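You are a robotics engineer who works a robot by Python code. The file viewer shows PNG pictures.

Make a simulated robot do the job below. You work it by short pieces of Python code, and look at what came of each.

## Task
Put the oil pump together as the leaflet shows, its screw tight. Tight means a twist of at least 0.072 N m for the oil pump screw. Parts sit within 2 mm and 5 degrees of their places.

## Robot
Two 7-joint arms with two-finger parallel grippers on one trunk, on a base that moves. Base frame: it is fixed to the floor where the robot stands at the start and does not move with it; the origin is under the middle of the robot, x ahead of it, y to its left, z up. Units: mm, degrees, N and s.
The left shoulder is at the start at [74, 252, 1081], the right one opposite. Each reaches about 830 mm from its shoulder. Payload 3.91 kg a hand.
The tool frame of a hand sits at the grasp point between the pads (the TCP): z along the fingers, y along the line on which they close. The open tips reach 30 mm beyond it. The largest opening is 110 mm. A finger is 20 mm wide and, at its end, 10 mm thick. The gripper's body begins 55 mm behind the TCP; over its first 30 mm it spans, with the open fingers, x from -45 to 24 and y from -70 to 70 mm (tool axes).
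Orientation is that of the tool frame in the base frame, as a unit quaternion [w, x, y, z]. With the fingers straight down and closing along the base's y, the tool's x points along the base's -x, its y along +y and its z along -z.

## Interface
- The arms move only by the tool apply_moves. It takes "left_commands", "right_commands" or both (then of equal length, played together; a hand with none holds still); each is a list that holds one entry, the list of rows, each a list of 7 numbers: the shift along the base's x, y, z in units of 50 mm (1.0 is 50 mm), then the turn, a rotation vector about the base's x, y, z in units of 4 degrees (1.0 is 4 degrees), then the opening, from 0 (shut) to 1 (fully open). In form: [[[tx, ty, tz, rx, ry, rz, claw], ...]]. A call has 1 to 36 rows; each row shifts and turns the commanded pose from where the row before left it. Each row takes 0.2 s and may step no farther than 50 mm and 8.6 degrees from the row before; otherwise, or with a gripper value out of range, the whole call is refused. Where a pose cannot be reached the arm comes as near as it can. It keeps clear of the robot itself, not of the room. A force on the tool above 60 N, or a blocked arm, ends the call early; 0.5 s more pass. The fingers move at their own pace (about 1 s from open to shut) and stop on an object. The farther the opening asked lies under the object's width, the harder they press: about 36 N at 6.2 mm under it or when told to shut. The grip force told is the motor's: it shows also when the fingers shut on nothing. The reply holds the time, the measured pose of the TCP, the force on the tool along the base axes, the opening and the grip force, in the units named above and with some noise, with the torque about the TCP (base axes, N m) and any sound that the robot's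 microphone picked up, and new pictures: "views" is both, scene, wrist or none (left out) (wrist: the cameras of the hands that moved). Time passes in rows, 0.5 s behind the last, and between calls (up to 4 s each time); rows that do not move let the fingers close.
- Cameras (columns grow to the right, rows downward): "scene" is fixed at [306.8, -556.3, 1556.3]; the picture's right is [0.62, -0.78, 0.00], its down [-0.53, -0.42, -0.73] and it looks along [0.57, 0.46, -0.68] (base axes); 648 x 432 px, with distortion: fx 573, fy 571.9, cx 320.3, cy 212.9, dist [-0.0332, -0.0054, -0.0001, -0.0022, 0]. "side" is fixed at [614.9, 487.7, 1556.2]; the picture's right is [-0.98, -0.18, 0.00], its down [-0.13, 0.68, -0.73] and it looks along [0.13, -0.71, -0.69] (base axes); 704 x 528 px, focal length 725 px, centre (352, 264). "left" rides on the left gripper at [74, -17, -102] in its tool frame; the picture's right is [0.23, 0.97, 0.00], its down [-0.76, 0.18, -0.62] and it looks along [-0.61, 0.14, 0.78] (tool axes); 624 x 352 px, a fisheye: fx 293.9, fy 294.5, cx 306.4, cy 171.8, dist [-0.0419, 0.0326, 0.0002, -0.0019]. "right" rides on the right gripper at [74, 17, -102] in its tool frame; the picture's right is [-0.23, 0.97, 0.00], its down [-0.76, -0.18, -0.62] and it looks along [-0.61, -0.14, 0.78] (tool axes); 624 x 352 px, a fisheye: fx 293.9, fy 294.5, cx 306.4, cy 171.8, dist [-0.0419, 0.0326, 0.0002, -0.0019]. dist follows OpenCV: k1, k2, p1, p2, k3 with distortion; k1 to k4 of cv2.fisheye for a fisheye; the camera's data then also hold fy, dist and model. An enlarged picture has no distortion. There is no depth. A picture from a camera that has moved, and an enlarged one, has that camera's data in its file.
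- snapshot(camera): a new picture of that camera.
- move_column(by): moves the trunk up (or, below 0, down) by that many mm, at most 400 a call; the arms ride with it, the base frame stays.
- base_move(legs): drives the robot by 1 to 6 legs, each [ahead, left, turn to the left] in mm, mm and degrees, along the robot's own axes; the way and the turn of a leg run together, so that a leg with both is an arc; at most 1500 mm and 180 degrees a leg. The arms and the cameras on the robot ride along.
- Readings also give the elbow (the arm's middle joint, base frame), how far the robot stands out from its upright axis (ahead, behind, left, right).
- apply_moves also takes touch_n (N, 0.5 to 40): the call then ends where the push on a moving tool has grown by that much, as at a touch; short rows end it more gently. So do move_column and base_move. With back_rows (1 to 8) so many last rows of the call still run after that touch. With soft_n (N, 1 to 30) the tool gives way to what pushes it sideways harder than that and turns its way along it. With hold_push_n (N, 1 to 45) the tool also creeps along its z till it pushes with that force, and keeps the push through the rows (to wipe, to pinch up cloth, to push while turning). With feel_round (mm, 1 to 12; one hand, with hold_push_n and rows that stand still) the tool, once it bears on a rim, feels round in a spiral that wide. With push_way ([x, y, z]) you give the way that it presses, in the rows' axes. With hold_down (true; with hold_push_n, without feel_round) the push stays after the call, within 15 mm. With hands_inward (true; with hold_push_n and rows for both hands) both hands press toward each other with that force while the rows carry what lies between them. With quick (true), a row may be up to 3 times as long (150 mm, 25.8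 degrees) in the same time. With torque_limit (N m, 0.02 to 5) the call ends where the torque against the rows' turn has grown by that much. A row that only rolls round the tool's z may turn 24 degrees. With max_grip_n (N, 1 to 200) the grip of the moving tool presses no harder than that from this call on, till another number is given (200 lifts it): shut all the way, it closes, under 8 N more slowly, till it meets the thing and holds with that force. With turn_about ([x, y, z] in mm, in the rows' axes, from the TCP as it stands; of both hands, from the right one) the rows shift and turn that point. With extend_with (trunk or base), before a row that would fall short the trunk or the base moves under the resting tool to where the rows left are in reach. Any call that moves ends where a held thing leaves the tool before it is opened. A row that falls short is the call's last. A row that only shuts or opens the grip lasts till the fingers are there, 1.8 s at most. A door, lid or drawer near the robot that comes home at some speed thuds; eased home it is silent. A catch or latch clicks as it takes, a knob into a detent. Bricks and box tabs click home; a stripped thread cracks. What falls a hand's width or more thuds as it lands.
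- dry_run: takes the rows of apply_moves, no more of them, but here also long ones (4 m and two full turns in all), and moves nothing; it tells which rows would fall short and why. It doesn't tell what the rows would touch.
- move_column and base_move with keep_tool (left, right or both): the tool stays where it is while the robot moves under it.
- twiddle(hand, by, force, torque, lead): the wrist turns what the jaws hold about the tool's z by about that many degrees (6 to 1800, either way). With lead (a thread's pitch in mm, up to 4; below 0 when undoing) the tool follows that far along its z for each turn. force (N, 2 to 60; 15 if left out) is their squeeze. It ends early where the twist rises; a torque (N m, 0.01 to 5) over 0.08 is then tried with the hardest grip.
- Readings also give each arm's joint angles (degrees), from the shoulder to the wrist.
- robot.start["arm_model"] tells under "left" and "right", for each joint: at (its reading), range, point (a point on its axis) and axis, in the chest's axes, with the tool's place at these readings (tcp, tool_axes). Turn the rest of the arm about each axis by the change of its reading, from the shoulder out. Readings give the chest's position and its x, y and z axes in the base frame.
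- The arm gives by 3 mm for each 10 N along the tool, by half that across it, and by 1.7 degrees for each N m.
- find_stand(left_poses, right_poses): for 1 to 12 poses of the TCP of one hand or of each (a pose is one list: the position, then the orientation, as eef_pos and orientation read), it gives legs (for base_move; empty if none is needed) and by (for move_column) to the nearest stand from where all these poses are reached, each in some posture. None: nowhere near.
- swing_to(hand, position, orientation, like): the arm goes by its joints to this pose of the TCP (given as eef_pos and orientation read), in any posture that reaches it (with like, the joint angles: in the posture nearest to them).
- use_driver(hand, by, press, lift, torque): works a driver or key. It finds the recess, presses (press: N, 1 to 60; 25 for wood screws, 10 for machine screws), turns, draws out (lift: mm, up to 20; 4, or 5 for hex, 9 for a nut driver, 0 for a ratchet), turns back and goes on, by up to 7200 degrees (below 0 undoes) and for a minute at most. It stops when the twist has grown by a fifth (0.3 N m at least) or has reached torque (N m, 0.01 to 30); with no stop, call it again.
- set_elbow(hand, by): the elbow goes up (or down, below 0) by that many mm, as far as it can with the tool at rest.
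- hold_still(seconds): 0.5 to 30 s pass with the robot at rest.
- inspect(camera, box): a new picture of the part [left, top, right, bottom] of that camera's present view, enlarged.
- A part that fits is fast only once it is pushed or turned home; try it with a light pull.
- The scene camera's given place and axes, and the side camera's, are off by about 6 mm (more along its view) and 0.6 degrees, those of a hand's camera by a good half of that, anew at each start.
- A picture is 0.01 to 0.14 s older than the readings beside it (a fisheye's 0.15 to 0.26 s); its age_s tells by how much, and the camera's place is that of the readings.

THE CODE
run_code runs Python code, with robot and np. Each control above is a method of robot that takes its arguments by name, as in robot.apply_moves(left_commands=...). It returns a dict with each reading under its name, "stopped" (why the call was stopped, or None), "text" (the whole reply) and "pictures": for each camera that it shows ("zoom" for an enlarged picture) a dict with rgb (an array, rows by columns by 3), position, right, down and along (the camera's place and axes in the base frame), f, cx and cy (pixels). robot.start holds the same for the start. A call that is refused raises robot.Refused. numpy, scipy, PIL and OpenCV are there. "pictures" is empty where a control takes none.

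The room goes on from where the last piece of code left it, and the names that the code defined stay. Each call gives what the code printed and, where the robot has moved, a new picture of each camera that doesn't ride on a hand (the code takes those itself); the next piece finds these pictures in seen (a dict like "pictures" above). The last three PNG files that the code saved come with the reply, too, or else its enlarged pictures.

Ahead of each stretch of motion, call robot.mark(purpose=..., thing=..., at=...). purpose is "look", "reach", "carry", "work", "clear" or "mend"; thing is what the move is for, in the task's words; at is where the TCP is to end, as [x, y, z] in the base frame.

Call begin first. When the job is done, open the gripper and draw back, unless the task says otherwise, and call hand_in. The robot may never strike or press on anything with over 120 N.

Request:
begin()

```text
The code runs in /workdir/runs/start0.
time_s: 0.0
left_eef_pos: [486.7, 56.0, 1155.3]
left_orientation: [0.001, 0.001, 1.0, -0.001]
left_wrist_force: [-0.1, -0.3, 0.0]
left_ft_torque: [0.01, 0.0, -0.02]
left_width: 109.9
left_grasp_force: 0.0
left_joint angles: [143.2, 15.2, -74.3, 80.3, -70.8, 113.7, -107.8]
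left_elbow: [375.8, 311.5, 1211.4]
right_eef_pos: [437.8, -238.7, 1167.1]
right_orientation: [-0.001, 0.0, 1.0, -0.001]
right_wrist_force: [0.5, 1.1, -0.2]
right_ft_torque: [-0.01, 0.02, 0.0]
right_width: 110.2
right_grasp_force: 0.0
right_joint angles: [151.4, 45.6, -80.7, 100.2, 118.8, -115.2, 63.0]
right_elbow: [291.0, -468.4, 1217.4]
trunk travel left (down, up): [-345.0, 169.0]
robot x, y, heading: [-0.2, -0.3, 0.1]
stands out: [534.0, 307.0, 385.0, 541.0]
chest position: [56.0, -0.1, 1091.3]
chest axes: [[0.8566, 0.0, -0.516], [0.0, 1.0, 0.0], [0.516, 0.0, 0.8566]]
at 0 s; pictures: scene, side
```

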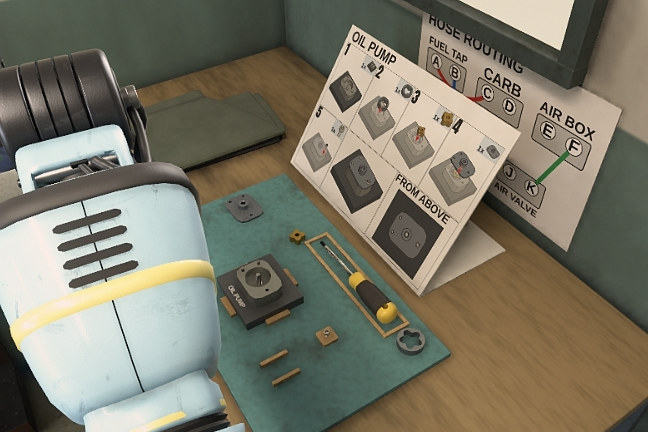

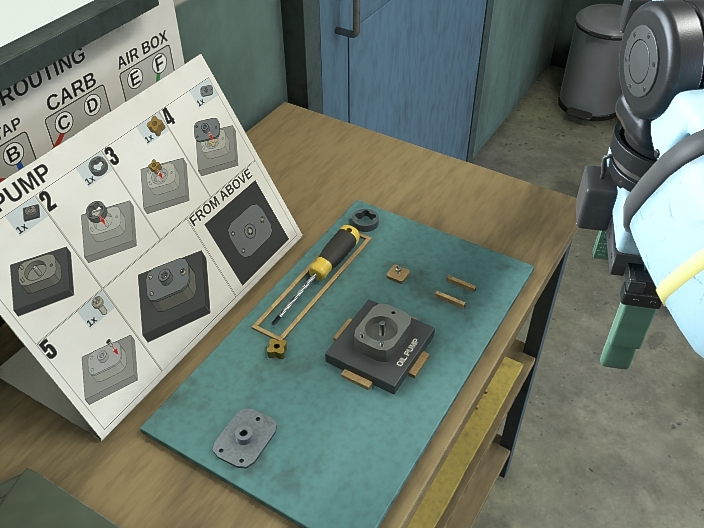

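```python
from PIL import Image
def sv(p,n): Image.fromarray(p['rgb']).save(n)
print(robot.start.keys())
print(robot.start['arm_model'])
r=robot.inspect(camera='scene',box=[320,30,450,180]); sv(r['pictures']['zoom'],'a.png'); print({k:v for k,v in r['pictures']['zoom'].items() if k!='rgb'}, r['pictures']['zoom']['rgb'].shape)
r=robot.inspect(camera='scene',box=[385,85,515,225]); sv(r['pictures']['zoom'],'b.png')
r=robot.inspect(camera='scene',box=[290,105,460,295]); sv(r['pictures']['zoom'],'c.png')
```

```text
dict_keys(['stopped', 'text', 'time_s', 'left_eef_pos', 'left_orientation', 'left_wrist_force', 'left_ft_torque', 'left_width', 'left_grasp_force', 'left_joint angles', 'left_elbow', 'right_eef_pos', 'right_orientation', 'right_wrist_force', 'right_ft_torque', 'right_width', 'right_grasp_force', 'right_joint angles', 'right_elbow', 'trunk travel left (down, up)', 'robot x, y, heading', 'stands out', 'chest position', 'chest axes', 'pictures', 'arm_model'])
{'left': {'at': [143.2, 15.18, -74.31, 80.32, -70.85, 113.68, -107.79], 'range': [[-66.0, 170.0], [-23.0, 147.0], [-147.0, 147.0], [2.0, 144.0], [-164.0, 164.0], [-115.0, 115.0], [-172.0, 172.0]], 'point': [[20.0, 182.0, 0.0], [20.0, 252.0, 0.0], [77.7, 278.2, 77.2], [210.4, 311.3, 268.1], [231.1, 238.0, 337.2], [237.9, 55.9, 439.3], [266.3, 55.9, 392.1]], 'axis': [[0.0, -1.0, 0.0], [-0.8007, 0.0, 0.599], [-0.5781, -0.2619, -0.7728], [0.8133, -0.2611, -0.52], [-0.0326, 0.8718, -0.4887], [0.8156, 0.3059, 0.4912], [-0.516, 0.0002, 0.8566]], 'slides': [False, False, False, False, False, False, False], 'tcp': [335.9, 55.9, 276.5], 'tool_axes': [[-0.8566, -0.0004, -0.516], [-0.0003, 1.0, -0.0004], [0.516, -0.0002, -0.8566]]}, 'right': {'at': [151.38, 45.55, -80.67, 100.21, 118.77, -115.16, 63.01], 'range': [[-66.0,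 170.0], [-23.0, 147.0], [-147.0, 147.0], [2.0, 144.0], [-164.0, 164.0], [-115.0, 115.0], [-172.0, 172.0]], 'point': [[20.0, -182.0, 0.0], [20.0, -252.0, 0.0], [53.5, -323.3, 61.4], [137.5, -468.9, 225.5], [161.5, -407.0, 303.9], [189.2, -238.5, 424.3], [217.5, -238.5, 377.1]], 'axis': [[0.0, -1.0, 0.0], [0.8778, 0.0, -0.479], [0.3354, -0.7139, 0.6147], [-0.9216, -0.1135, 0.3711], [0.1326, 0.8066, 0.576], [0.7632, -0.4539, 0.4599], [0.516, -0.0003, -0.8566]], 'slides': [False, False, False, False, False, False, False], 'tcp': [287.2, -238.5, 261.5], 'tool_axes': [[-0.8566, 0.0001, -0.516], [0.0002, 1.0, -0.0002], [0.516, -0.0003, -0.8566]]}}
{'position': array([ 306.8, -556.3, 1556.3]), 'right': array([ 0.6221, -0.783 ,  0.    ]), 'down': array([-0.5328, -0.4234, -0.7327]), 'along': array([ 0.5737,  0.4558, -0.6805]), 'f': 1650.7, 'cx': 136.1, 'cy': 531.1, 'age_s': 0.037} (436, 648, 3)
at 0 s; pictures: a.png, b.png, c.png
```

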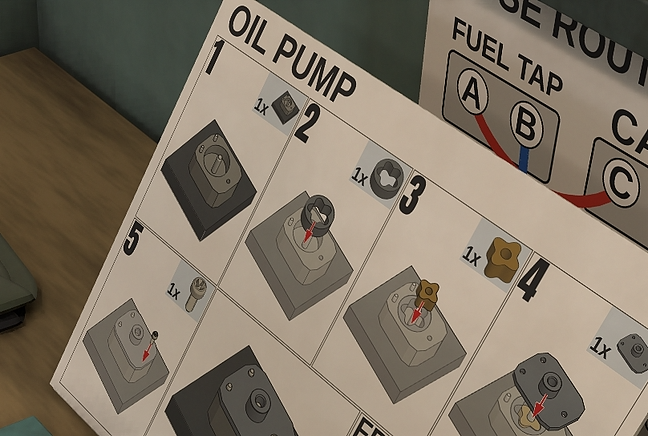

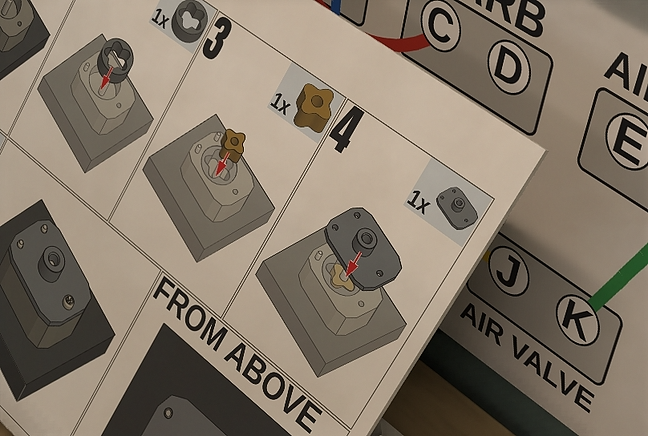

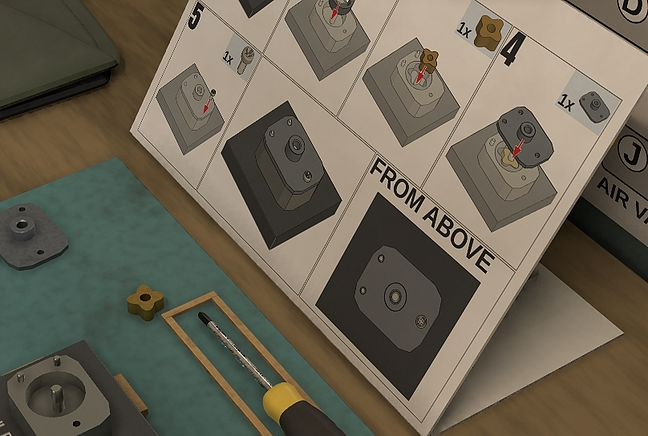

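```python
Z={}
def zoom(cam,cx,cy,w,name,h=None):
    ar={'scene':432/648,'side':528/704,'left':352/624,'right':352/624}[cam]
    h=w*ar
    r=robot.inspect(camera=cam,box=[int(round(cx-w/2)),int(round(cy-h/2)),int(round(cx+w/2)),int(round(cy+h/2))]); p=r['pictures']['zoom']; Z[name]=p; sv(p,name+'.png'); return p
zoom('side',110,210,118,'l2');zoom('side',170,170,118,'l3');zoom('side',240,230,118,'l4')
```

```text
at 0 s; pictures: l2.png, l3.png, l4.png
```

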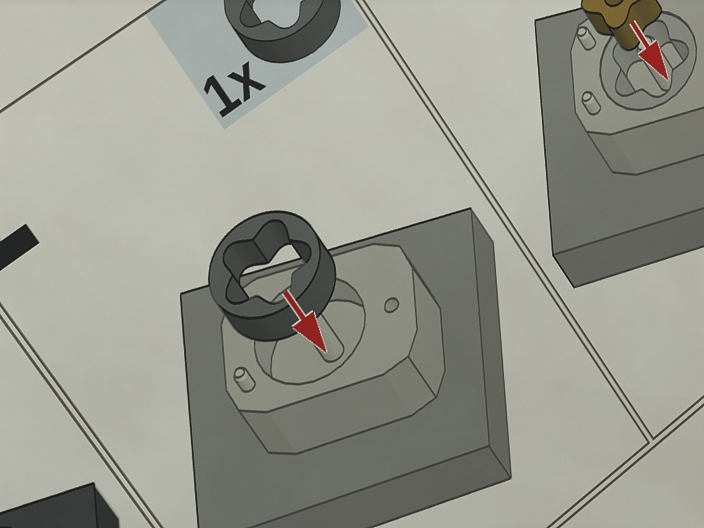

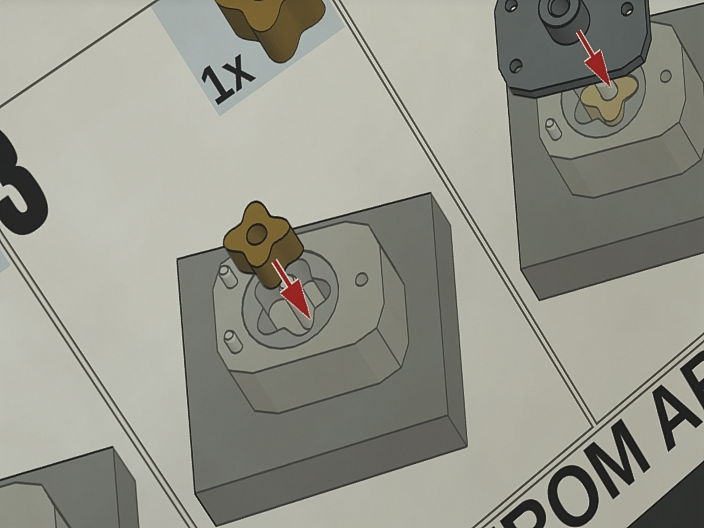

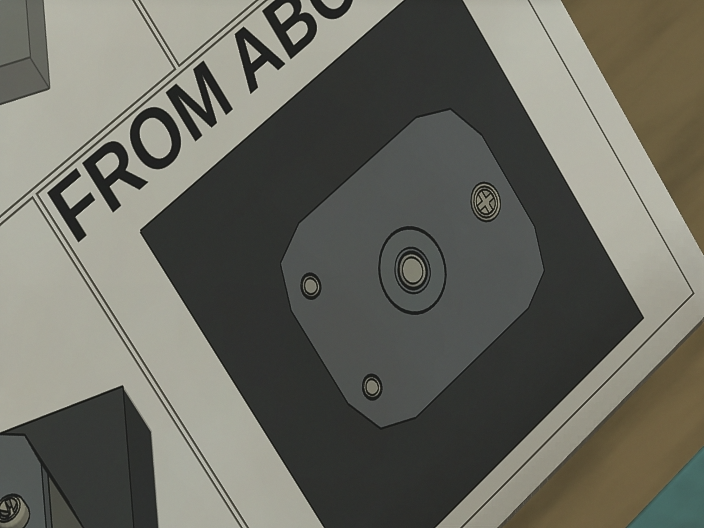

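```python
zoom('side',382,338,118,'s_body');zoom('side',366,235,118,'s_outer');zoom('side',280,335,118,'s_inner')
```

```text
at 0 s; pictures: s_body.png, s_outer.png, s_inner.png
```

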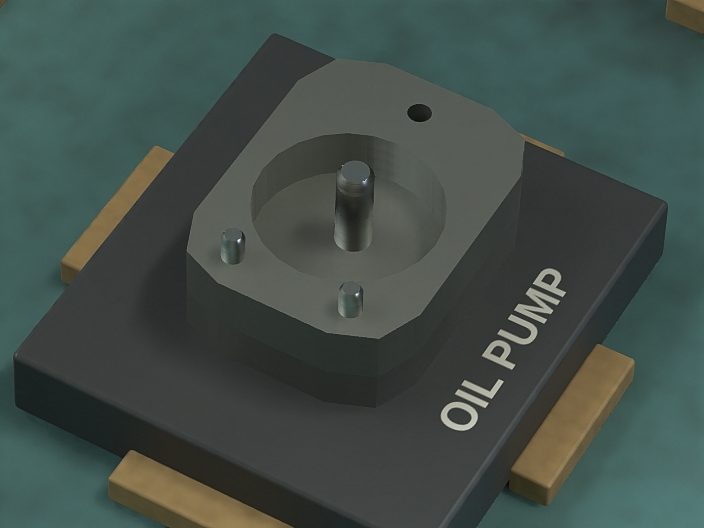

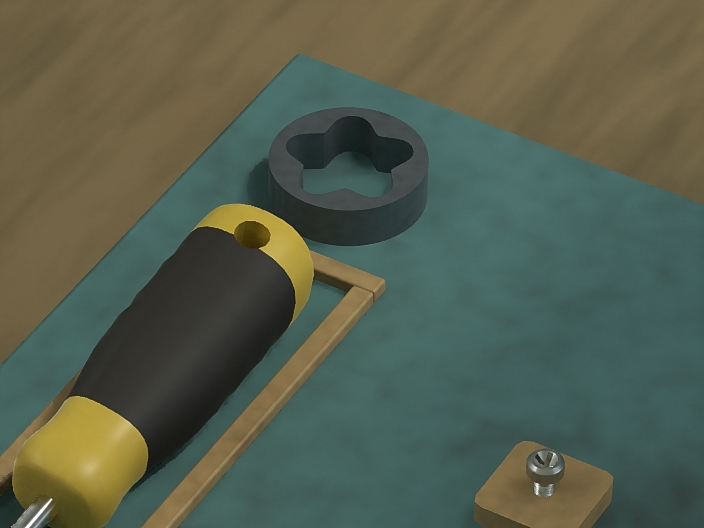

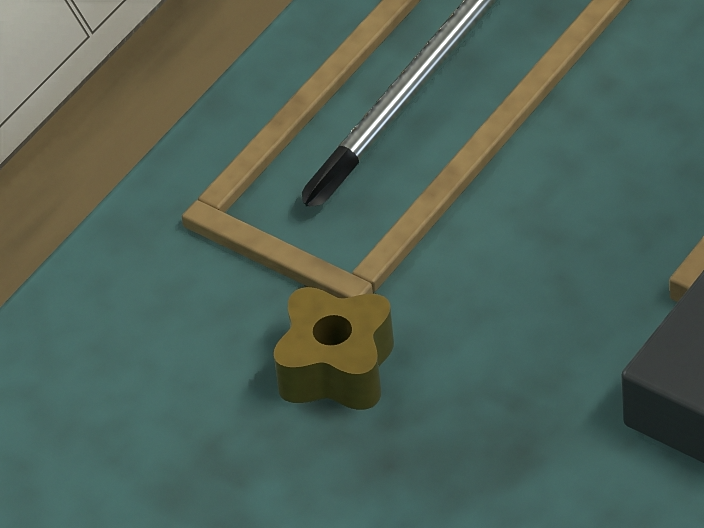

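```python
zoom('scene',260,285,108,'c_body');zoom('scene',400,330,108,'c_outer');zoom('scene',310,245,108,'c_inner')
```

```text
at 0 s; pictures: c_body.png, c_outer.png, c_inner.png
```

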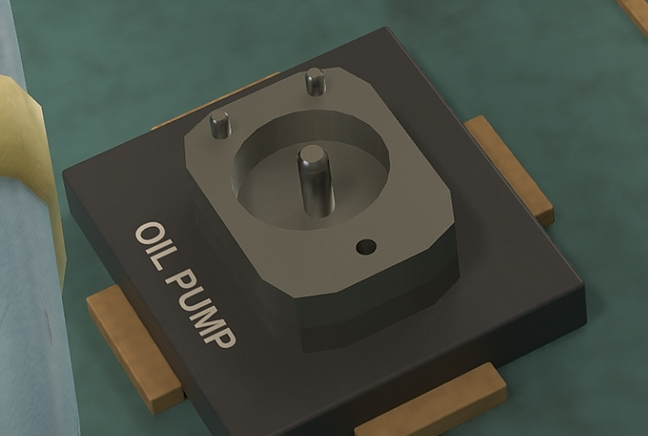

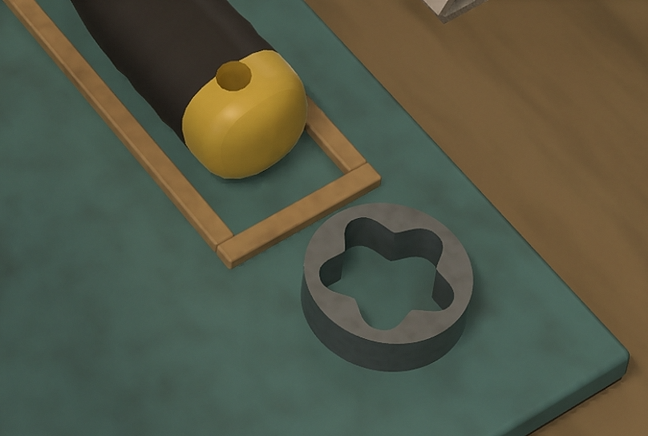

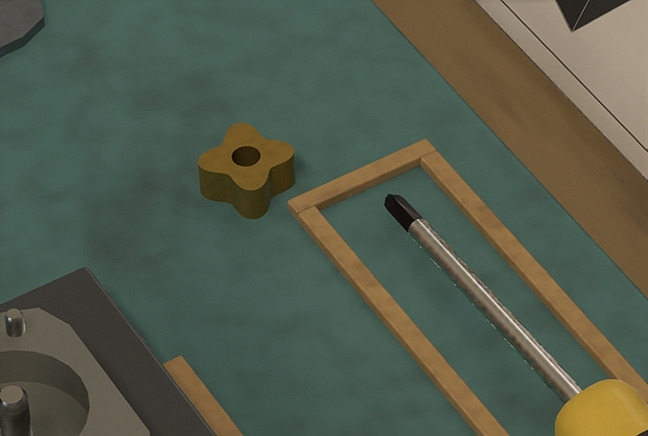

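```python
zoom('side',245,437,118,'s_cover');zoom('side',425,282,118,'s_screw');zoom('scene',245,208,108,'c_cover')
```

```text
at 0 s; pictures: s_cover.png, s_screw.png, c_cover.png
```

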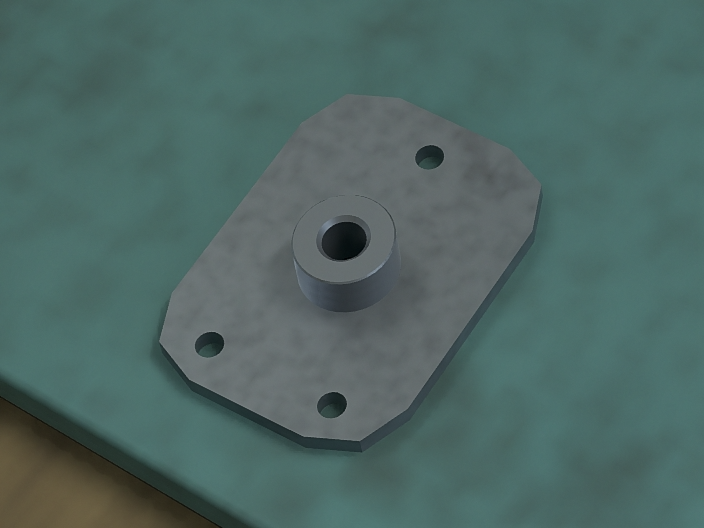

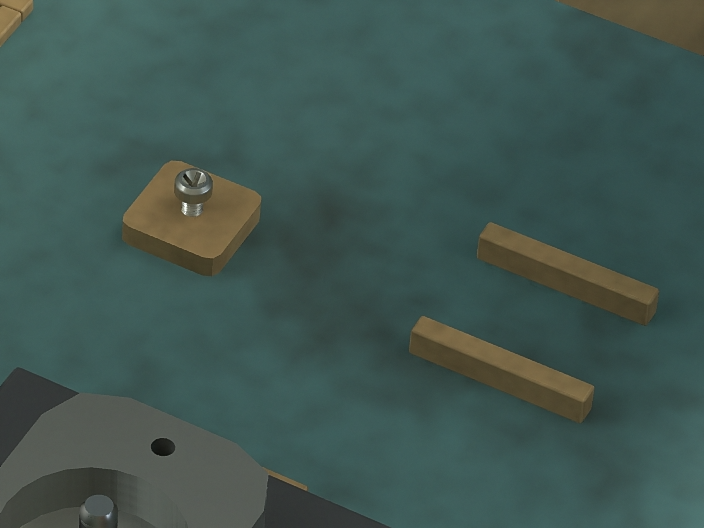

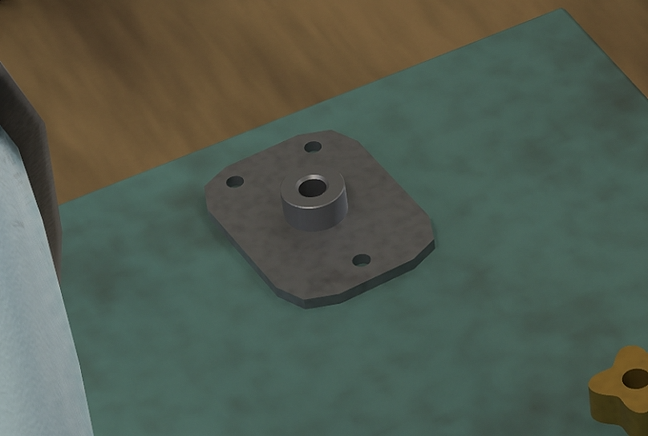

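```python
zoom('scene',305,350,108,'c_screw');zoom('scene',358,285,108,'c_drv');zoom('side',322,270,118,'s_drv')
def ray(p,u,v):
    d=p['along']+p['right']*(u-p['cx'])/p['f']+p['down']*(v-p['cy'])/p['f']
    return np.array(p['position'],float), d/np.linalg.norm(d)
def tri(*obs):
    A=np.zeros((3,3));b=np.zeros(3);rs=[]
    for n,u,v in obs:
        o,d=ray(Z[n],u,v); M=np.eye(3)-np.outer(d,d);A+=M;b+=M@o;rs.append((o,M))
    x=np.linalg.solve(A,b)
    return x,[np.round(M@(x-o),2) for o,M in rs]
def onz(n,u,v,z):
    o,d=ray(Z[n],u,v); return o+d*(z-o[2])/d[2]
np.set_printoptions(precision=2,suppress=True,linewidth=160)
F={
'shaft_top':[('s_body',355,171),('c_body',312,153)],
'hole':[('s_body',419.5,113),('c_body',366,247)],
'pinA_top':[('s_body',232,233),('c_body',314,73)],
'pinB_top':[('s_body',350,287),('c_body',218,117)],
'base_c1':[('s_body',275,34),('c_body',584,283)],
'base_c2':[('s_body',15,357),('c_body',387,27)],
'outer_top':[('s_outer',348.5,159),('c_outer',388.5,273)],
'inner_top':[('s_inner',332,330),('c_inner',245.5,156)],
'cover_boss':[('s_cover',344,238),('c_cover',312,186)],
'cover_h':[('s_cover',429.5,157),('c_cover',361,260)],
'cover_hA':[('s_cover',209.5,344),('c_cover',312.5,147)],
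'cover_hB':[('s_cover',332,405),('c_cover',235,182)],
'drv_tip':[('s_inner',307,203),('c_inner',388,197)],
'drv_hole':[('s_outer',252,234),('c_outer',234,76)],
'mat_c':[('s_outer',299,54),('c_outer',629,354)],
'frame_c':[('s_outer',385,281),('c_outer',230,263)],
}
for k,o in F.items(): print(k,*tri(*o))
for n in Z: print(n,{k:v for k,v in Z[n].items() if k!='rgb'})
```

```text
shaft_top [ 695.74 -117.52  884.7 ] [array([ 6.65, -2.07,  2.58]), array([-6.65,  2.07, -2.58])]
hole [ 685.91 -144.17  876.33] [array([ 6.92, -2.15,  2.64]), array([-6.92,  2.15, -2.64])]
pinA_top [717.99 -97.67 882.59] [array([ 6.33, -1.96,  2.6 ]), array([-6.33,  1.96, -2.6 ])]
pinB_top [691.75 -88.03 881.93] [array([ 6.27, -1.94,  2.3 ]), array([-6.27,  1.94, -2.3 ])]
base_c1 [ 723.96 -183.24  854.23] [array([ 7.35, -2.3 ,  3.24]), array([-7.35,  2.3 , -3.24])]
base_c2 [761.42 -81.57 852.67] [array([ 6.62, -2.06,  2.96]), array([-6.62,  2.06, -2.96])]
outer_top [ 759.41 -356.49  851.88] [array([ 7.82, -2.47,  4.45]), array([-7.82,  2.47, -4.45])]
inner_top [825.65 -85.57 848.65] [array([ 6.19, -1.93,  3.33]), array([-6.19,  1.93, -3.33])]
cover_boss [828.77  46.67 848.48] [array([ 5.57, -1.72,  2.7 ]), array([-5.57,  1.72, -2.7 ])]
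cover_h [820.62  19.56 838.91] [array([ 5.77, -1.79,  2.76]), array([-5.77,  1.79, -2.76])]
cover_hA [849.86  67.96 838.46] [array([ 5.4 , -1.67,  2.69]), array([-5.4 ,  1.67, -2.69])]
cover_hB [823.31  76.04 837.85] [array([ 5.51, -1.7 ,  2.52]), array([-5.51,  1.7 , -2.52])]
drv_tip [ 842.36 -124.82  842.95] [array([ 6.3 , -1.97,  3.62]), array([-6.3 ,  1.97, -3.62])]
drv_hole [ 773.4  -300.88  870.98] [array([ 7.29, -2.3 ,  4.22]), array([-7.29,  2.3 , -4.22])]
mat_c [ 782.45 -411.32  840.66] [array([ 8.11, -2.58,  5.  ]), array([-8.11,  2.58, -5.  ])]
frame_c [ 743.9  -321.56  842.67] [array([ 7.76, -2.45,  4.06]), array([-7.76,  2.45, -4.06])]
l2 {'position': array([ 614.9,  487.7, 1556.2]), 'right': array([-0.98, -0.18,  0.  ]), 'down': array([-0.13,  0.68, -0.73]), 'along': array([ 0.13, -0.71, -0.69]), 'f': 4327.4, 'cx': 1795.8, 'cy': 586.2, 'age_s': 0.034}
l3 {'position': array([ 614.9,  487.7, 1556.2]), 'right': array([-0.98, -0.18,  0.  ]), 'down': array([-0.13,  0.68, -0.73]), 'along': array([ 0.13, -0.71, -0.69]), 'f': 4327.4, 'cx': 1437.8, 'cy': 824.8, 'age_s': 0.034}
l4 {'position': array([ 614.9,  487.7, 1556.2]), 'right': array([-0.98, -0.18,  0.  ]), 'down': array([-0.13,  0.68, -0.73]), 'along': array([ 0.13, -0.71, -0.69]), 'f': 4327.4, 'cx': 1020.2, 'cy': 466.8, 'age_s': 0.034}
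s_body {'position': array([ 614.9,  487.7, 1556.2]), 'right': array([-0.98, -0.18,  0.  ]), 'down': array([-0.13,  0.68, -0.73]), 'along': array([ 0.13, -0.71, -0.69]), 'f': 4327.4, 'cx': 173.0, 'cy': -177.5, 'age_s': 0.034}
s_outer {'position': array([ 614.9,  487.7, 1556.2]), 'right': array([-0.98, -0.18,  0.  ]), 'down': array([-0.13,  0.68, -0.73]), 'along': array([ 0.13, -0.71, -0.69]), 'f': 4327.4, 'cx': 268.5, 'cy': 437.0, 'age_s': 0.034}
s_inner {'position': array([ 614.9,  487.7, 1556.2]), 'right': array([-0.98, -0.18,  0.  ]), 'down': array([-0.13,  0.68, -0.73]), 'along': array([ 0.13, -0.71, -0.69]), 'f': 4327.4, 'cx': 781.6, 'cy': -159.6, 'age_s': 0.034}
c_body {'position': array([ 306.8, -556.3, 1556.3]), 'right': array([ 0.62, -0.78,  0.  ]), 'down': array([-0.53, -0.42, -0.73]), 'along': array([ 0.57,  0.46, -0.68]), 'f': 3433.4, 'cx': 685.4, 'cy': -215.4, 'age_s': 0.037}
c_outer {'position': array([ 306.8, -556.3, 1556.3]), 'right': array([ 0.62, -0.78,  0.  ]), 'down': array([-0.53, -0.42, -0.73]), 'along': array([ 0.57,  0.46, -0.68]), 'f': 3412.3, 'cx': -153.4, 'cy': -483.2, 'age_s': 0.037}
c_inner {'position': array([ 306.8, -556.3, 1556.3]), 'right': array([ 0.62, -0.78,  0.  ]), 'down': array([-0.53, -0.42, -0.73]), 'along': array([ 0.57,  0.46, -0.68]), 'f': 3436.0, 'cx': 385.3, 'cy': 25.1, 'age_s': 0.037}
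s_cover {'position': array([ 614.9,  487.7, 1556.2]), 'right': array([-0.98, -0.18,  0.  ]), 'down': array([-0.13,  0.68, -0.73]), 'along': array([ 0.13, -0.71, -0.69]), 'f': 4327.4, 'cx': 990.4, 'cy': -768.1, 'age_s': 0.034}
s_screw {'position': array([ 614.9,  487.7, 1556.2]), 'right': array([-0.98, -0.18,  0.  ]), 'down': array([-0.13,  0.68, -0.73]), 'along': array([ 0.13, -0.71, -0.69]), 'f': 4327.4, 'cx': -83.5, 'cy': 156.6, 'age_s': 0.034}
c_cover {'position': array([ 306.8, -556.3, 1556.3]), 'right': array([ 0.62, -0.78,  0.  ]), 'down': array([-0.53, -0.42, -0.73]), 'along': array([ 0.57,  0.46, -0.68]), 'f': 3436.0, 'cx': 775.7, 'cy': 247.6, 'age_s': 0.037}
c_screw {'position': array([ 306.8, -556.3, 1556.3]), 'right': array([ 0.62, -0.78,  0.  ]), 'down': array([-0.53, -0.42, -0.73]), 'along': array([ 0.57,  0.46, -0.68]), 'f': 3428.1, 'cx': 414.9, 'cy': -606.0, 'age_s': 0.037}
c_drv {'position': array([ 306.8, -556.3, 1556.3]), 'right': array([ 0.62, -0.78,  0.  ]), 'down': array([-0.53, -0.42, -0.73]), 'along': array([ 0.57,  0.46, -0.68]), 'f': 3428.1, 'cx': 97.4, 'cy': -215.2, 'age_s': 0.037}
s_drv {'position': array([ 614.9,  487.7, 1556.2]), 'right': array([-0.98, -0.18,  0.  ]), 'down': array([-0.13,  0.68, -0.73]), 'along': array([ 0.13, -0.71, -0.69]), 'f': 4327.4, 'cx': 531.0, 'cy': 228.2, 'age_s': 0.034}
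at 0 s; pictures: c_screw.png, c_drv.png, s_drv.png
```

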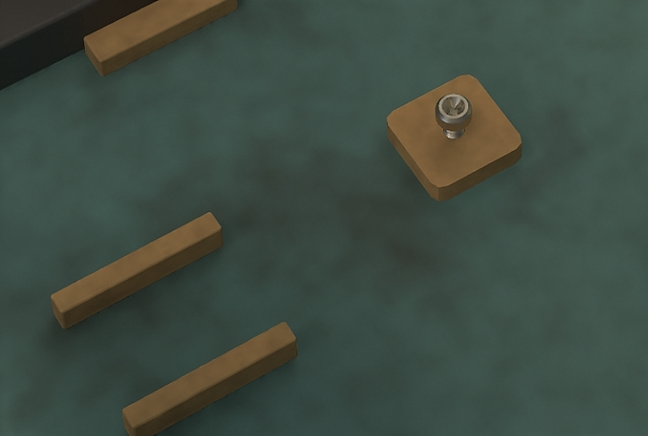

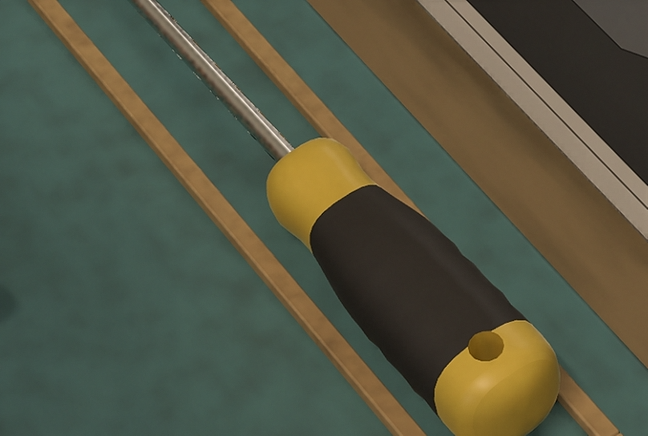

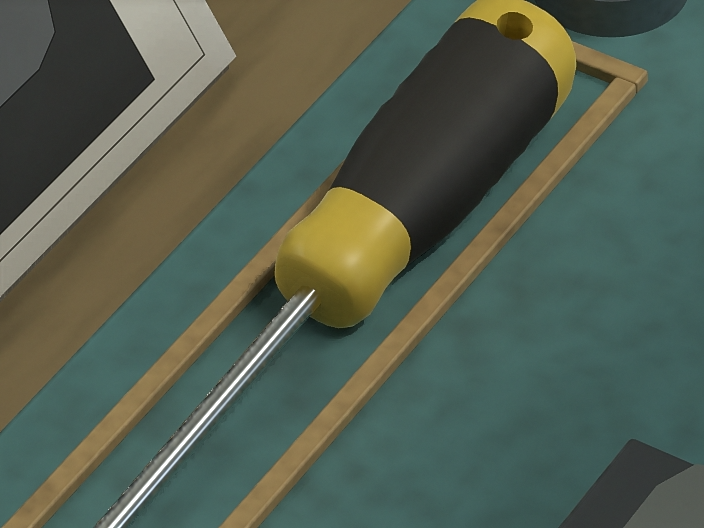

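```python
for c in ['left','right']:
    r=robot.snapshot(camera=c); p=r['pictures'][c]; Z[c+'0']=p
    Image.fromarray(p['rgb']).resize((1248,704),Image.LANCZOS).save(c+'0.png'); print({k:v for k,v in p.items() if k!='rgb'})
print(r['text'])
```

```text
{'position': array([ 412.7,   40.2, 1257.4]), 'right': array([-0.23,  0.97, -0.  ]), 'down': array([0.76, 0.18, 0.62]), 'along': array([ 0.61,  0.14, -0.78]), 'f': 293.9, 'cx': 306.4, 'cy': 171.8, 'fy': 294.5, 'dist': array([-0.04,  0.03,  0.  , -0.  ]), 'model': 'fisheye', 'age_s': 0.239}
{'position': array([ 363.6, -220.5, 1269. ]), 'right': array([ 0.22,  0.97, -0.  ]), 'down': array([ 0.76, -0.18,  0.62]), 'along': array([ 0.61, -0.14, -0.78]), 'f': 293.9, 'cx': 306.4, 'cy': 171.8, 'fy': 294.5, 'dist': array([-0.04,  0.03,  0.  , -0.  ]), 'model': 'fisheye', 'age_s': 0.22}
taken
at 0 s; pictures: left0.png, right0.png
```

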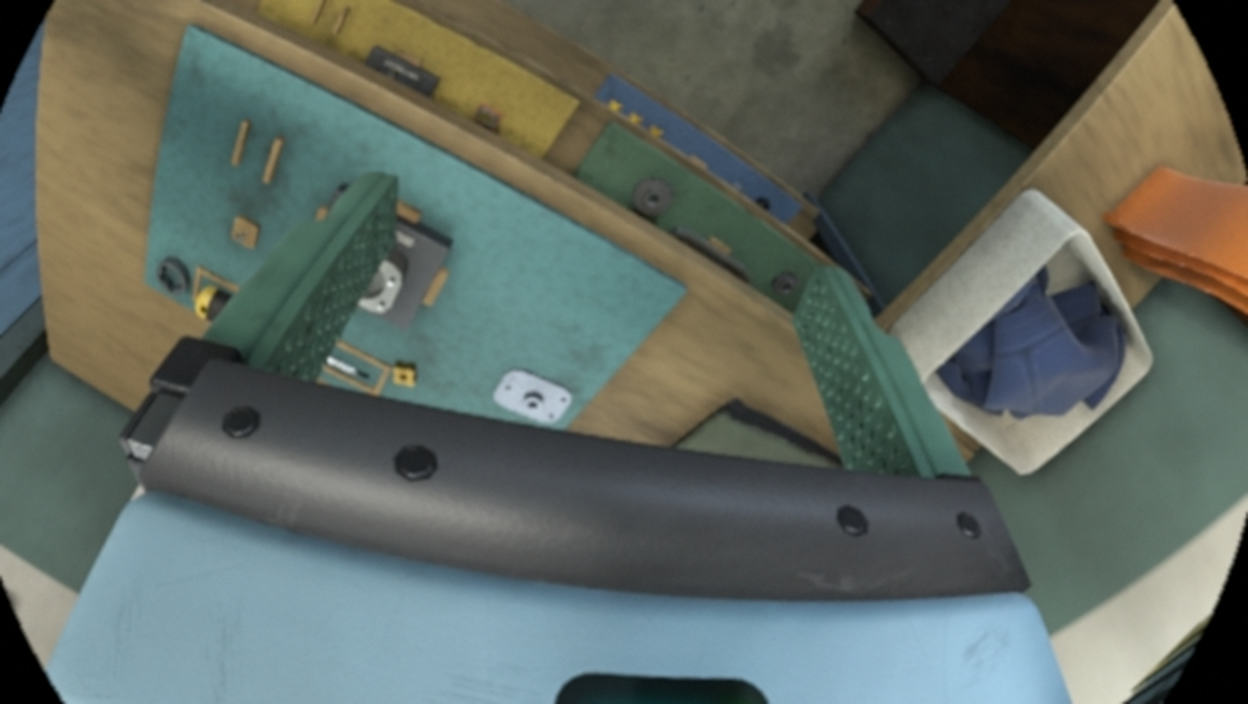

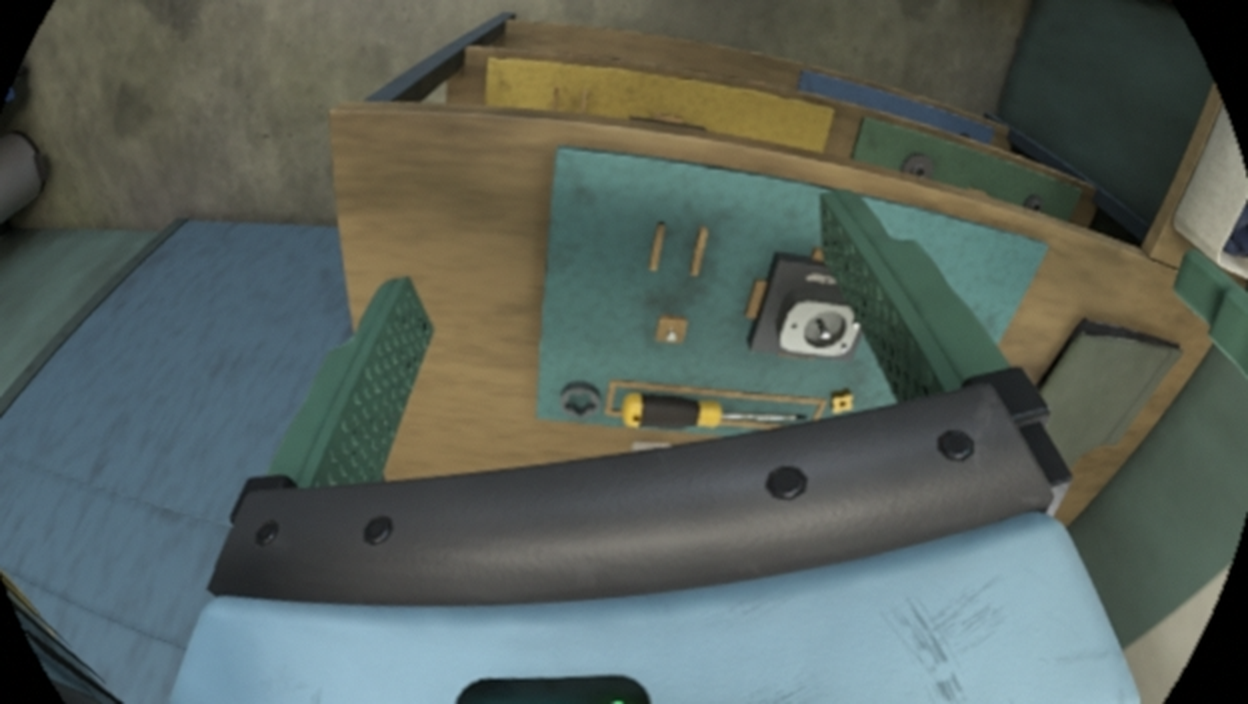

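```python
for a in [('right',405,165,104,'r_body'),('right',315,185,104,'r_outer'),('right',315,100,104,'r_rails')]:
    p=zoom(*a); print({k:v for k,v in p.items() if k!='rgb'},p['rgb'].shape)
```

```text
{'position': array([ 363.6, -220.5, 1269. ]), 'right': array([ 0.22,  0.97, -0.  ]), 'down': array([ 0.76, -0.18,  0.62]), 'along': array([ 0.61, -0.14, -0.78]), 'f': 1514.8, 'cx': -242.5, 'cy': 351.1, 'age_s': 0.22} (624, 624, 3)
{'position': array([ 363.6, -220.5, 1269. ]), 'right': array([ 0.22,  0.97, -0.  ]), 'down': array([ 0.76, -0.18,  0.62]), 'along': array([ 0.61, -0.14, -0.78]), 'f': 1726.5, 'cx': 259.0, 'cy': 232.4, 'age_s': 0.22} (624, 624, 3)
{'position': array([ 363.6, -220.5, 1269. ]), 'right': array([ 0.22,  0.97, -0.  ]), 'down': array([ 0.76, -0.18,  0.62]), 'along': array([ 0.61, -0.14, -0.78]), 'f': 1662.7, 'cx': 259.1, 'cy': 736.3, 'age_s': 0.22} (624, 624, 3)
at 0 s; pictures: r_body.png, r_outer.png, r_rails.png
```

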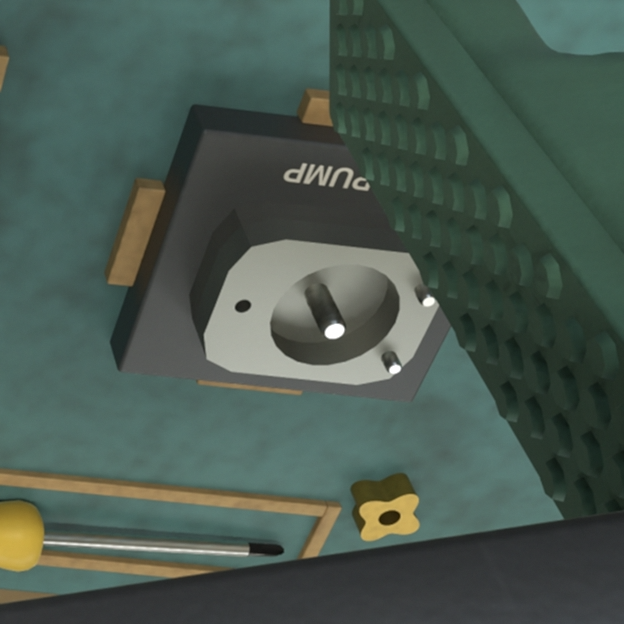

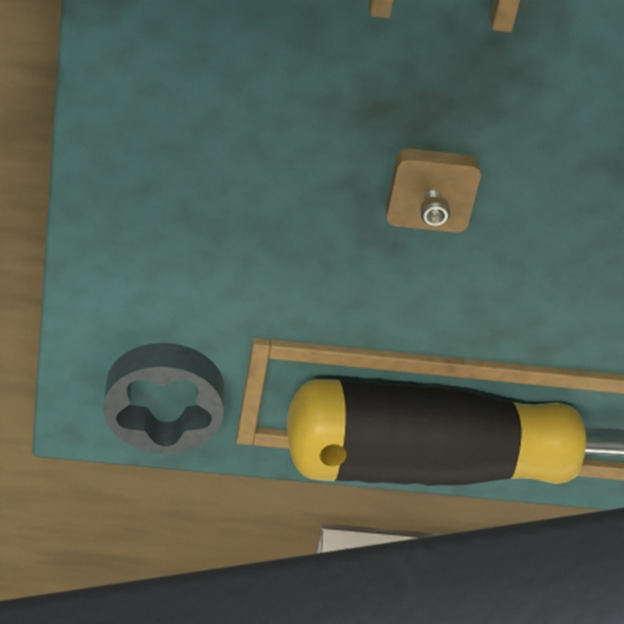

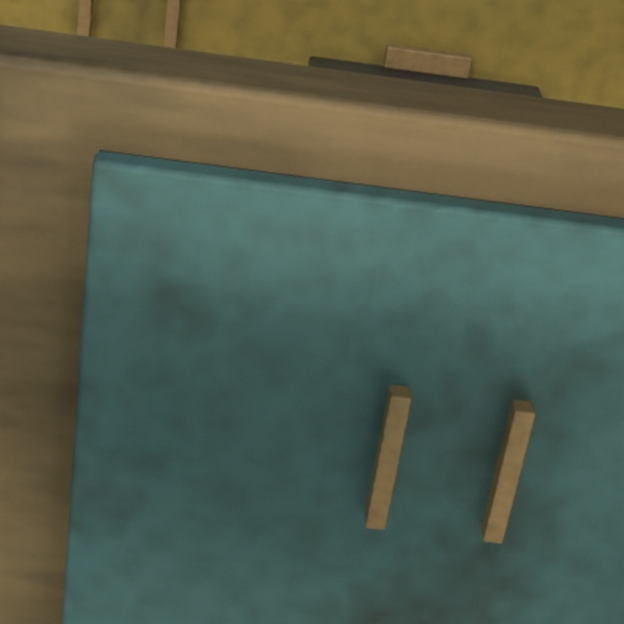

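```python
for a in [('left',235,185,104,'l_cover'),('left',115,105,104,'l_screw'),('left',200,140,104,'l_body')]:
    p=zoom(*a); print({k:v for k,v in p.items() if k!='rgb'},p['rgb'].shape)
```

```text
{'position': array([ 412.7,   40.2, 1257.4]), 'right': array([-0.23,  0.97, -0.  ]), 'down': array([0.76, 0.18, 0.62]), 'along': array([ 0.61,  0.14, -0.78]), 'f': 1611.0, 'cx': 730.4, 'cy': 233.8, 'age_s': 0.239} (624, 624, 3)
{'position': array([ 412.7,   40.2, 1257.4]), 'right': array([-0.23,  0.97, -0.  ]), 'down': array([0.76, 0.18, 0.62]), 'along': array([ 0.61,  0.14, -0.78]), 'f': 952.7, 'cx': 1121.0, 'cy': 599.3, 'age_s': 0.239} (624, 624, 3)
{'position': array([ 412.7,   40.2, 1257.4]), 'right': array([-0.23,  0.97, -0.  ]), 'down': array([0.76, 0.18, 0.62]), 'along': array([ 0.61,  0.14, -0.78]), 'f': 1456.4, 'cx': 897.1, 'cy': 490.8, 'age_s': 0.239} (624, 624, 3)
at 0 s; pictures: l_cover.png, l_screw.png, l_body.png
```

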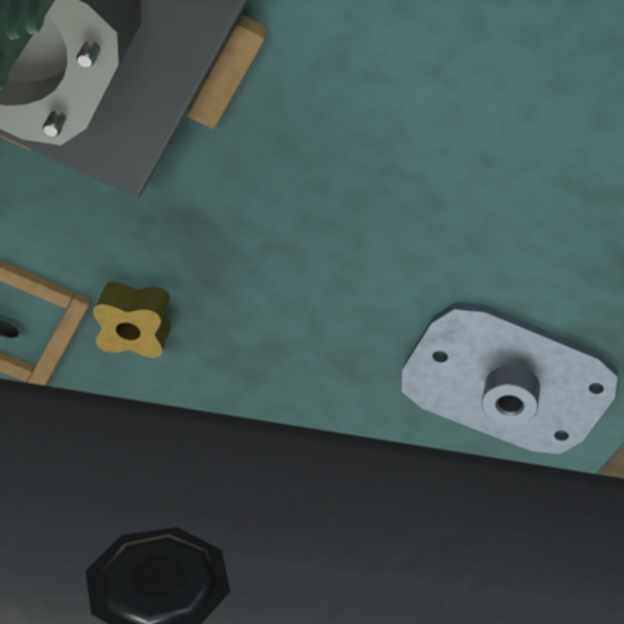

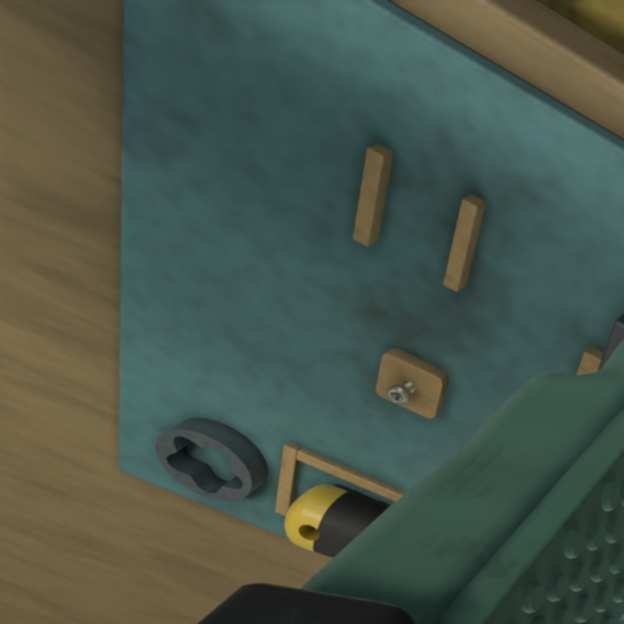

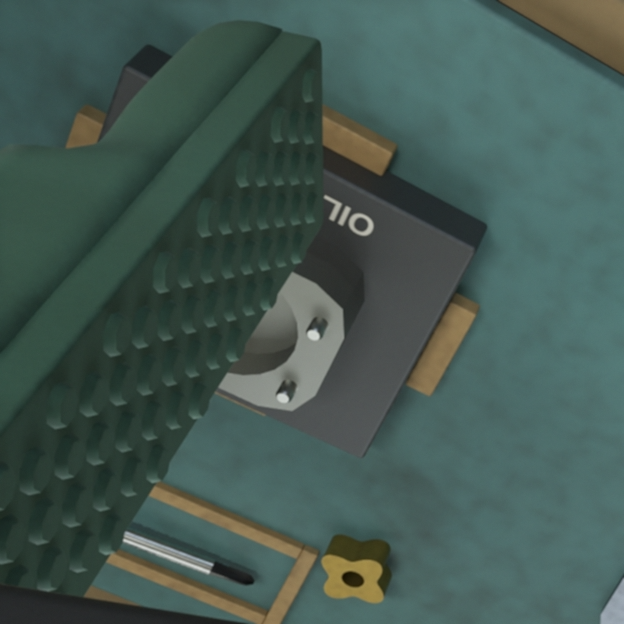

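```python
from scipy.optimize import least_squares
from scipy.spatial.transform import Rotation as Ro
F['screw']=[('s_screw',193.5,179),('s_outer',545.5,459.5),('c_screw',454,105.5),('r_outer',435,214.5),('l_screw',396.5,396)]
F['shaft_top']+=[('r_body',334.5,330)]
F['hole']+=[('r_body',243,306),('s_screw',163,447)]
F['pinA_top']+=[('r_body',395,369),('l_cover',50.5,130),('l_body',283,398)]
F['pinB_top']+=[('r_body',429,302),('l_cover',85,61),('l_body',314,334.5)]
F['base_c1']+=[('r_body',119,371)]
F['base_c2']+=[('r_body',414,402),('l_cover',139,196),('l_body',363,458)]
F['outer_top']+=[('r_outer',164,410),('l_screw',204,464.5)]
F['inner_top']+=[('r_body',389.5,517.5),('l_cover',128,331),('l_body',353,579)]
F['cover_boss']+=[('l_cover',509.5,404.5)]
F['cover_h']+=[('l_cover',440,356.5)]
F['cover_hA']+=[('l_cover',561.5,436)]
F['cover_hB']+=[('l_cover',596,388)]
F['drv_hole']+=[('r_outer',333,455),('l_screw',309,532)]
F['drv_tip']+=[('r_body',284,550),('l_body',255,580)]
F['mat_c']+=[('r_outer',33,456),('l_screw',119,470)]
F['frame_c']+=[('r_outer',253,343),('l_screw',283,447)]
def camof(n): return {'s':'side','c':'scene','l':'left','r':'right'}[n[0]]
CAMS=['scene','side','left','right']
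CAL={c:np.zeros(6) for c in CAMS}
def pose(n,cal=None):
    p=Z[n];cal=cal or CAL;x=cal[camof(n)]
    R=np.array([p['right'],p['down'],p['along']],float).T
    U,_,Vt=np.linalg.svd(R);R=U@Vt
    return np.array(p['position'],float)+R@x[:3], R@Ro.from_rotvec(np.radians(x[3:])).as_matrix()
def proj(n,X,cal=None):
    o,R=pose(n,cal);p=Z[n];c=(np.asarray(X)-o)@R
    return np.stack([p['cx']+p['f']*c[...,0]/c[...,2],p['cy']+p['f']*c[...,1]/c[...,2]],-1)
def ray(n,u,v):
    o,R=pose(n);p=Z[n];d=R@np.array([(u-p['cx'])/p['f'],(v-p['cy'])/p['f'],1]);return o,d/np.linalg.norm(d)
def tri(*obs):
    A=np.zeros((3,3));b=np.zeros(3);rs=[]
    for n,u,v in obs:
        o,d=ray(n,u,v); M=np.eye(3)-np.outer(d,d);A+=M;b+=M@o;rs.append((o,M))
    x=np.linalg.solve(A,b)
    return x,[round(float(np.linalg.norm(M@(x-o))),2) for o,M in rs]
def onz(n,u,v,z):
    o,d=ray(n,u,v); return o+d*(z-o[2])/d[2]
LOOSE={'drv_tip':4,'mat_c':3,'frame_c':3,'base_c1':2,'base_c2':2,'drv_hole':2}
LEVEL=[('cover_h','cover_hA'),('cover_h','cover_hB'),('pinA_top','pinB_top'),('base_c1','base_c2'),('inner_top','outer_top')]
EXTRA=[]
def bundle(verbose=True):
    global CAL,P
    ks=list(F);x0=np.concatenate([CAL[c] for c in CAMS]+[tri(*F[k])[0] for k in ks])
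    def res(x):
        cal={c:x[6*i:6*i+6] for i,c in enumerate(CAMS)};X=dict(zip(ks,x[24:].reshape(-1,3)));r=[]
        for c in CAMS:
            s=np.array([3.5,3.5,6,.4,.4,.4])*(1 if c in('scene','side') else .55);r+=list(cal[c]/s)
        for k in ks:
            for n,u,v in F[k]:
                r+=list((proj(n,X[k],cal)-[u,v])/(LOOSE.get(k,1)*Z[n].get('sig',1)))
        for a,b in LEVEL: r.append((X[a][2]-X[b][2])/.3)
        for e in EXTRA: r+=list(np.atleast_1d(e(X,cal)))
        return np.array(r)
    s=least_squares(res,x0);x=s.x
    CAL={c:x[6*i:6*i+6] for i,c in enumerate(CAMS)};P=dict(zip(ks,x[24:].reshape(-1,3)))
    sd=np.sqrt(np.diag(np.linalg.inv(s.jac.T@s.jac)))
    if verbose:
        print('cost',2*s.cost,len(s.fun)-len(x))
        for i,c in enumerate(CAMS): print(c,CAL[c],sd[6*i:6*i+6])
        for i,k in enumerate(ks): print(k,P[k],sd[24+3*i:27+3*i],tri(*F[k])[1])
bundle()
```

```text
cost 39.388990547046596 88
scene [-5.05  4.5  -0.17  0.03 -0.39  1.07] [2.58 2.39 3.55 0.16 0.17 0.14]
side [-0.47  2.47 -3.76 -0.08 -0.4   0.05] [2.63 2.55 4.18 0.16 0.16 0.15]
left [-1.43  2.05  2.45 -0.09  0.1  -0.25] [1.5  1.44 2.2  0.14 0.14 0.12]
right [-0.66 -0.04 -2.49  0.11 -0.26 -0.26] [1.57 1.49 2.1  0.16 0.15 0.12]
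shaft_top [ 694.84 -108.56  882.52] [2.46 1.62 3.05] [0.03, 0.25, 0.26]
hole [ 684.96 -135.21  873.97] [2.44 1.64 3.1 ] [0.09, 0.08, 0.13, 0.08]
pinA_top [717.22 -88.59 880.55] [2.55 1.63 3.07] [0.13, 0.03, 0.02, 0.21, 0.17]
pinB_top [690.91 -78.82 880.47] [2.43 1.6  3.06] [0.16, 0.3, 0.23, 0.02, 0.1]
base_c1 [ 723.13 -174.33  851.04] [2.67 1.79 3.3 ] [0.39, 0.19, 0.22]
base_c2 [760.64 -72.01 851.02] [2.81 1.72 3.31] [0.34, 0.59, 0.71, 0.3, 0.23]
outer_top [ 758.87 -348.63  845.87] [2.95 2.35 3.44] [0.07, 0.12, 0.29, 0.29]
inner_top [825.31 -76.55 845.93] [3.13 1.79 3.42] [0.04, 0.15, 0.18, 0.05, 0.16]
cover_boss [828.15  56.03 847.65] [3.16 1.94 3.45] [0.03, 0.11, 0.1]
cover_h [820.01  28.93 837.79] [3.13 1.89 3.51] [0.05, 0.07, 0.08]
cover_hA [849.32  77.41 837.85] [3.3  2.03 3.53] [0.01, 0.14, 0.15]
cover_hB [822.55  85.55 837.69] [3.15 2.02 3.52] [0.03, 0.02, 0.04]
drv_tip [ 842.07 -115.72  839.46] [3.33 1.96 3.61] [0.45, 0.21, 0.29, 0.59]
drv_hole [ 773.08 -292.86  865.54] [2.96 2.15 3.33] [0.12, 0.09, 0.12, 0.13]
mat_c [ 782.2  -403.98  833.59] [3.21 2.7  3.69] [0.17, 0.15, 0.22, 0.23]
frame_c [ 743.24 -313.43  837.44] [2.92 2.26 3.55] [0.33, 0.46, 0.45, 1.17]
screw [ 693.03 -243.81  849.65] [2.57 1.89 3.3 ] [0.04, 0.06, 0.23, 0.4, 0.24]
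at 0 s; pictures: none, as the robot has not moved
```

```python
import cv2
def ortho(n,c,half,z=None,s=10):
    # top view: image up = +x, image right = -y
    z=c[2] if z is None else z
    N=int(2*half*s);g=(np.arange(N)-(N-1)/2)/s
    X=np.stack([c[0]-g[:,None]+0*g[None],c[1]-g[None]+0*g[:,None],np.full((N,N),z)],-1)
    uv=proj(n,X).astype(np.float32)
    return cv2.remap(Z[n]['rgb'],uv[...,0],uv[...,1],cv2.INTER_CUBIC)
def grid(im,half,s,step=5):
    im=im.copy();N=im.shape[0]
    for a in np.arange(-(half//step)*step,half+.1,step):
        for b in np.arange(-(half//step)*step,half+.1,step):
            cv2.circle(im,(int(round((N-1)/2+a*s)),int(round((N-1)/2+b*s))),2 if a==0 and b==0 else 1,(255,0,0),-1)
    return im
def br(im,g=1.6): return np.clip(im.astype(float)*g,0,255).astype(np.uint8)
def save(ims,n): Image.fromarray(np.hstack(ims)).save(n)
c=P['shaft_top'].copy();c[2]=P['hole'][2]
save([grid(br(ortho(n,c,42,s=7)),42,7) for n in['s_body','c_body','r_body']],'a.png')
save([grid(br(ortho(n,P['outer_top'],25,s=12)),25,12) for n in['s_outer','c_outer','r_outer']],'b.png')
save([grid(br(ortho(n,P['inner_top'],20,s=15)),20,15) for n in['s_inner','c_inner','l_cover']],'c.png')
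```

```text
at 0 s; pictures: a.png, b.png, c.png
```

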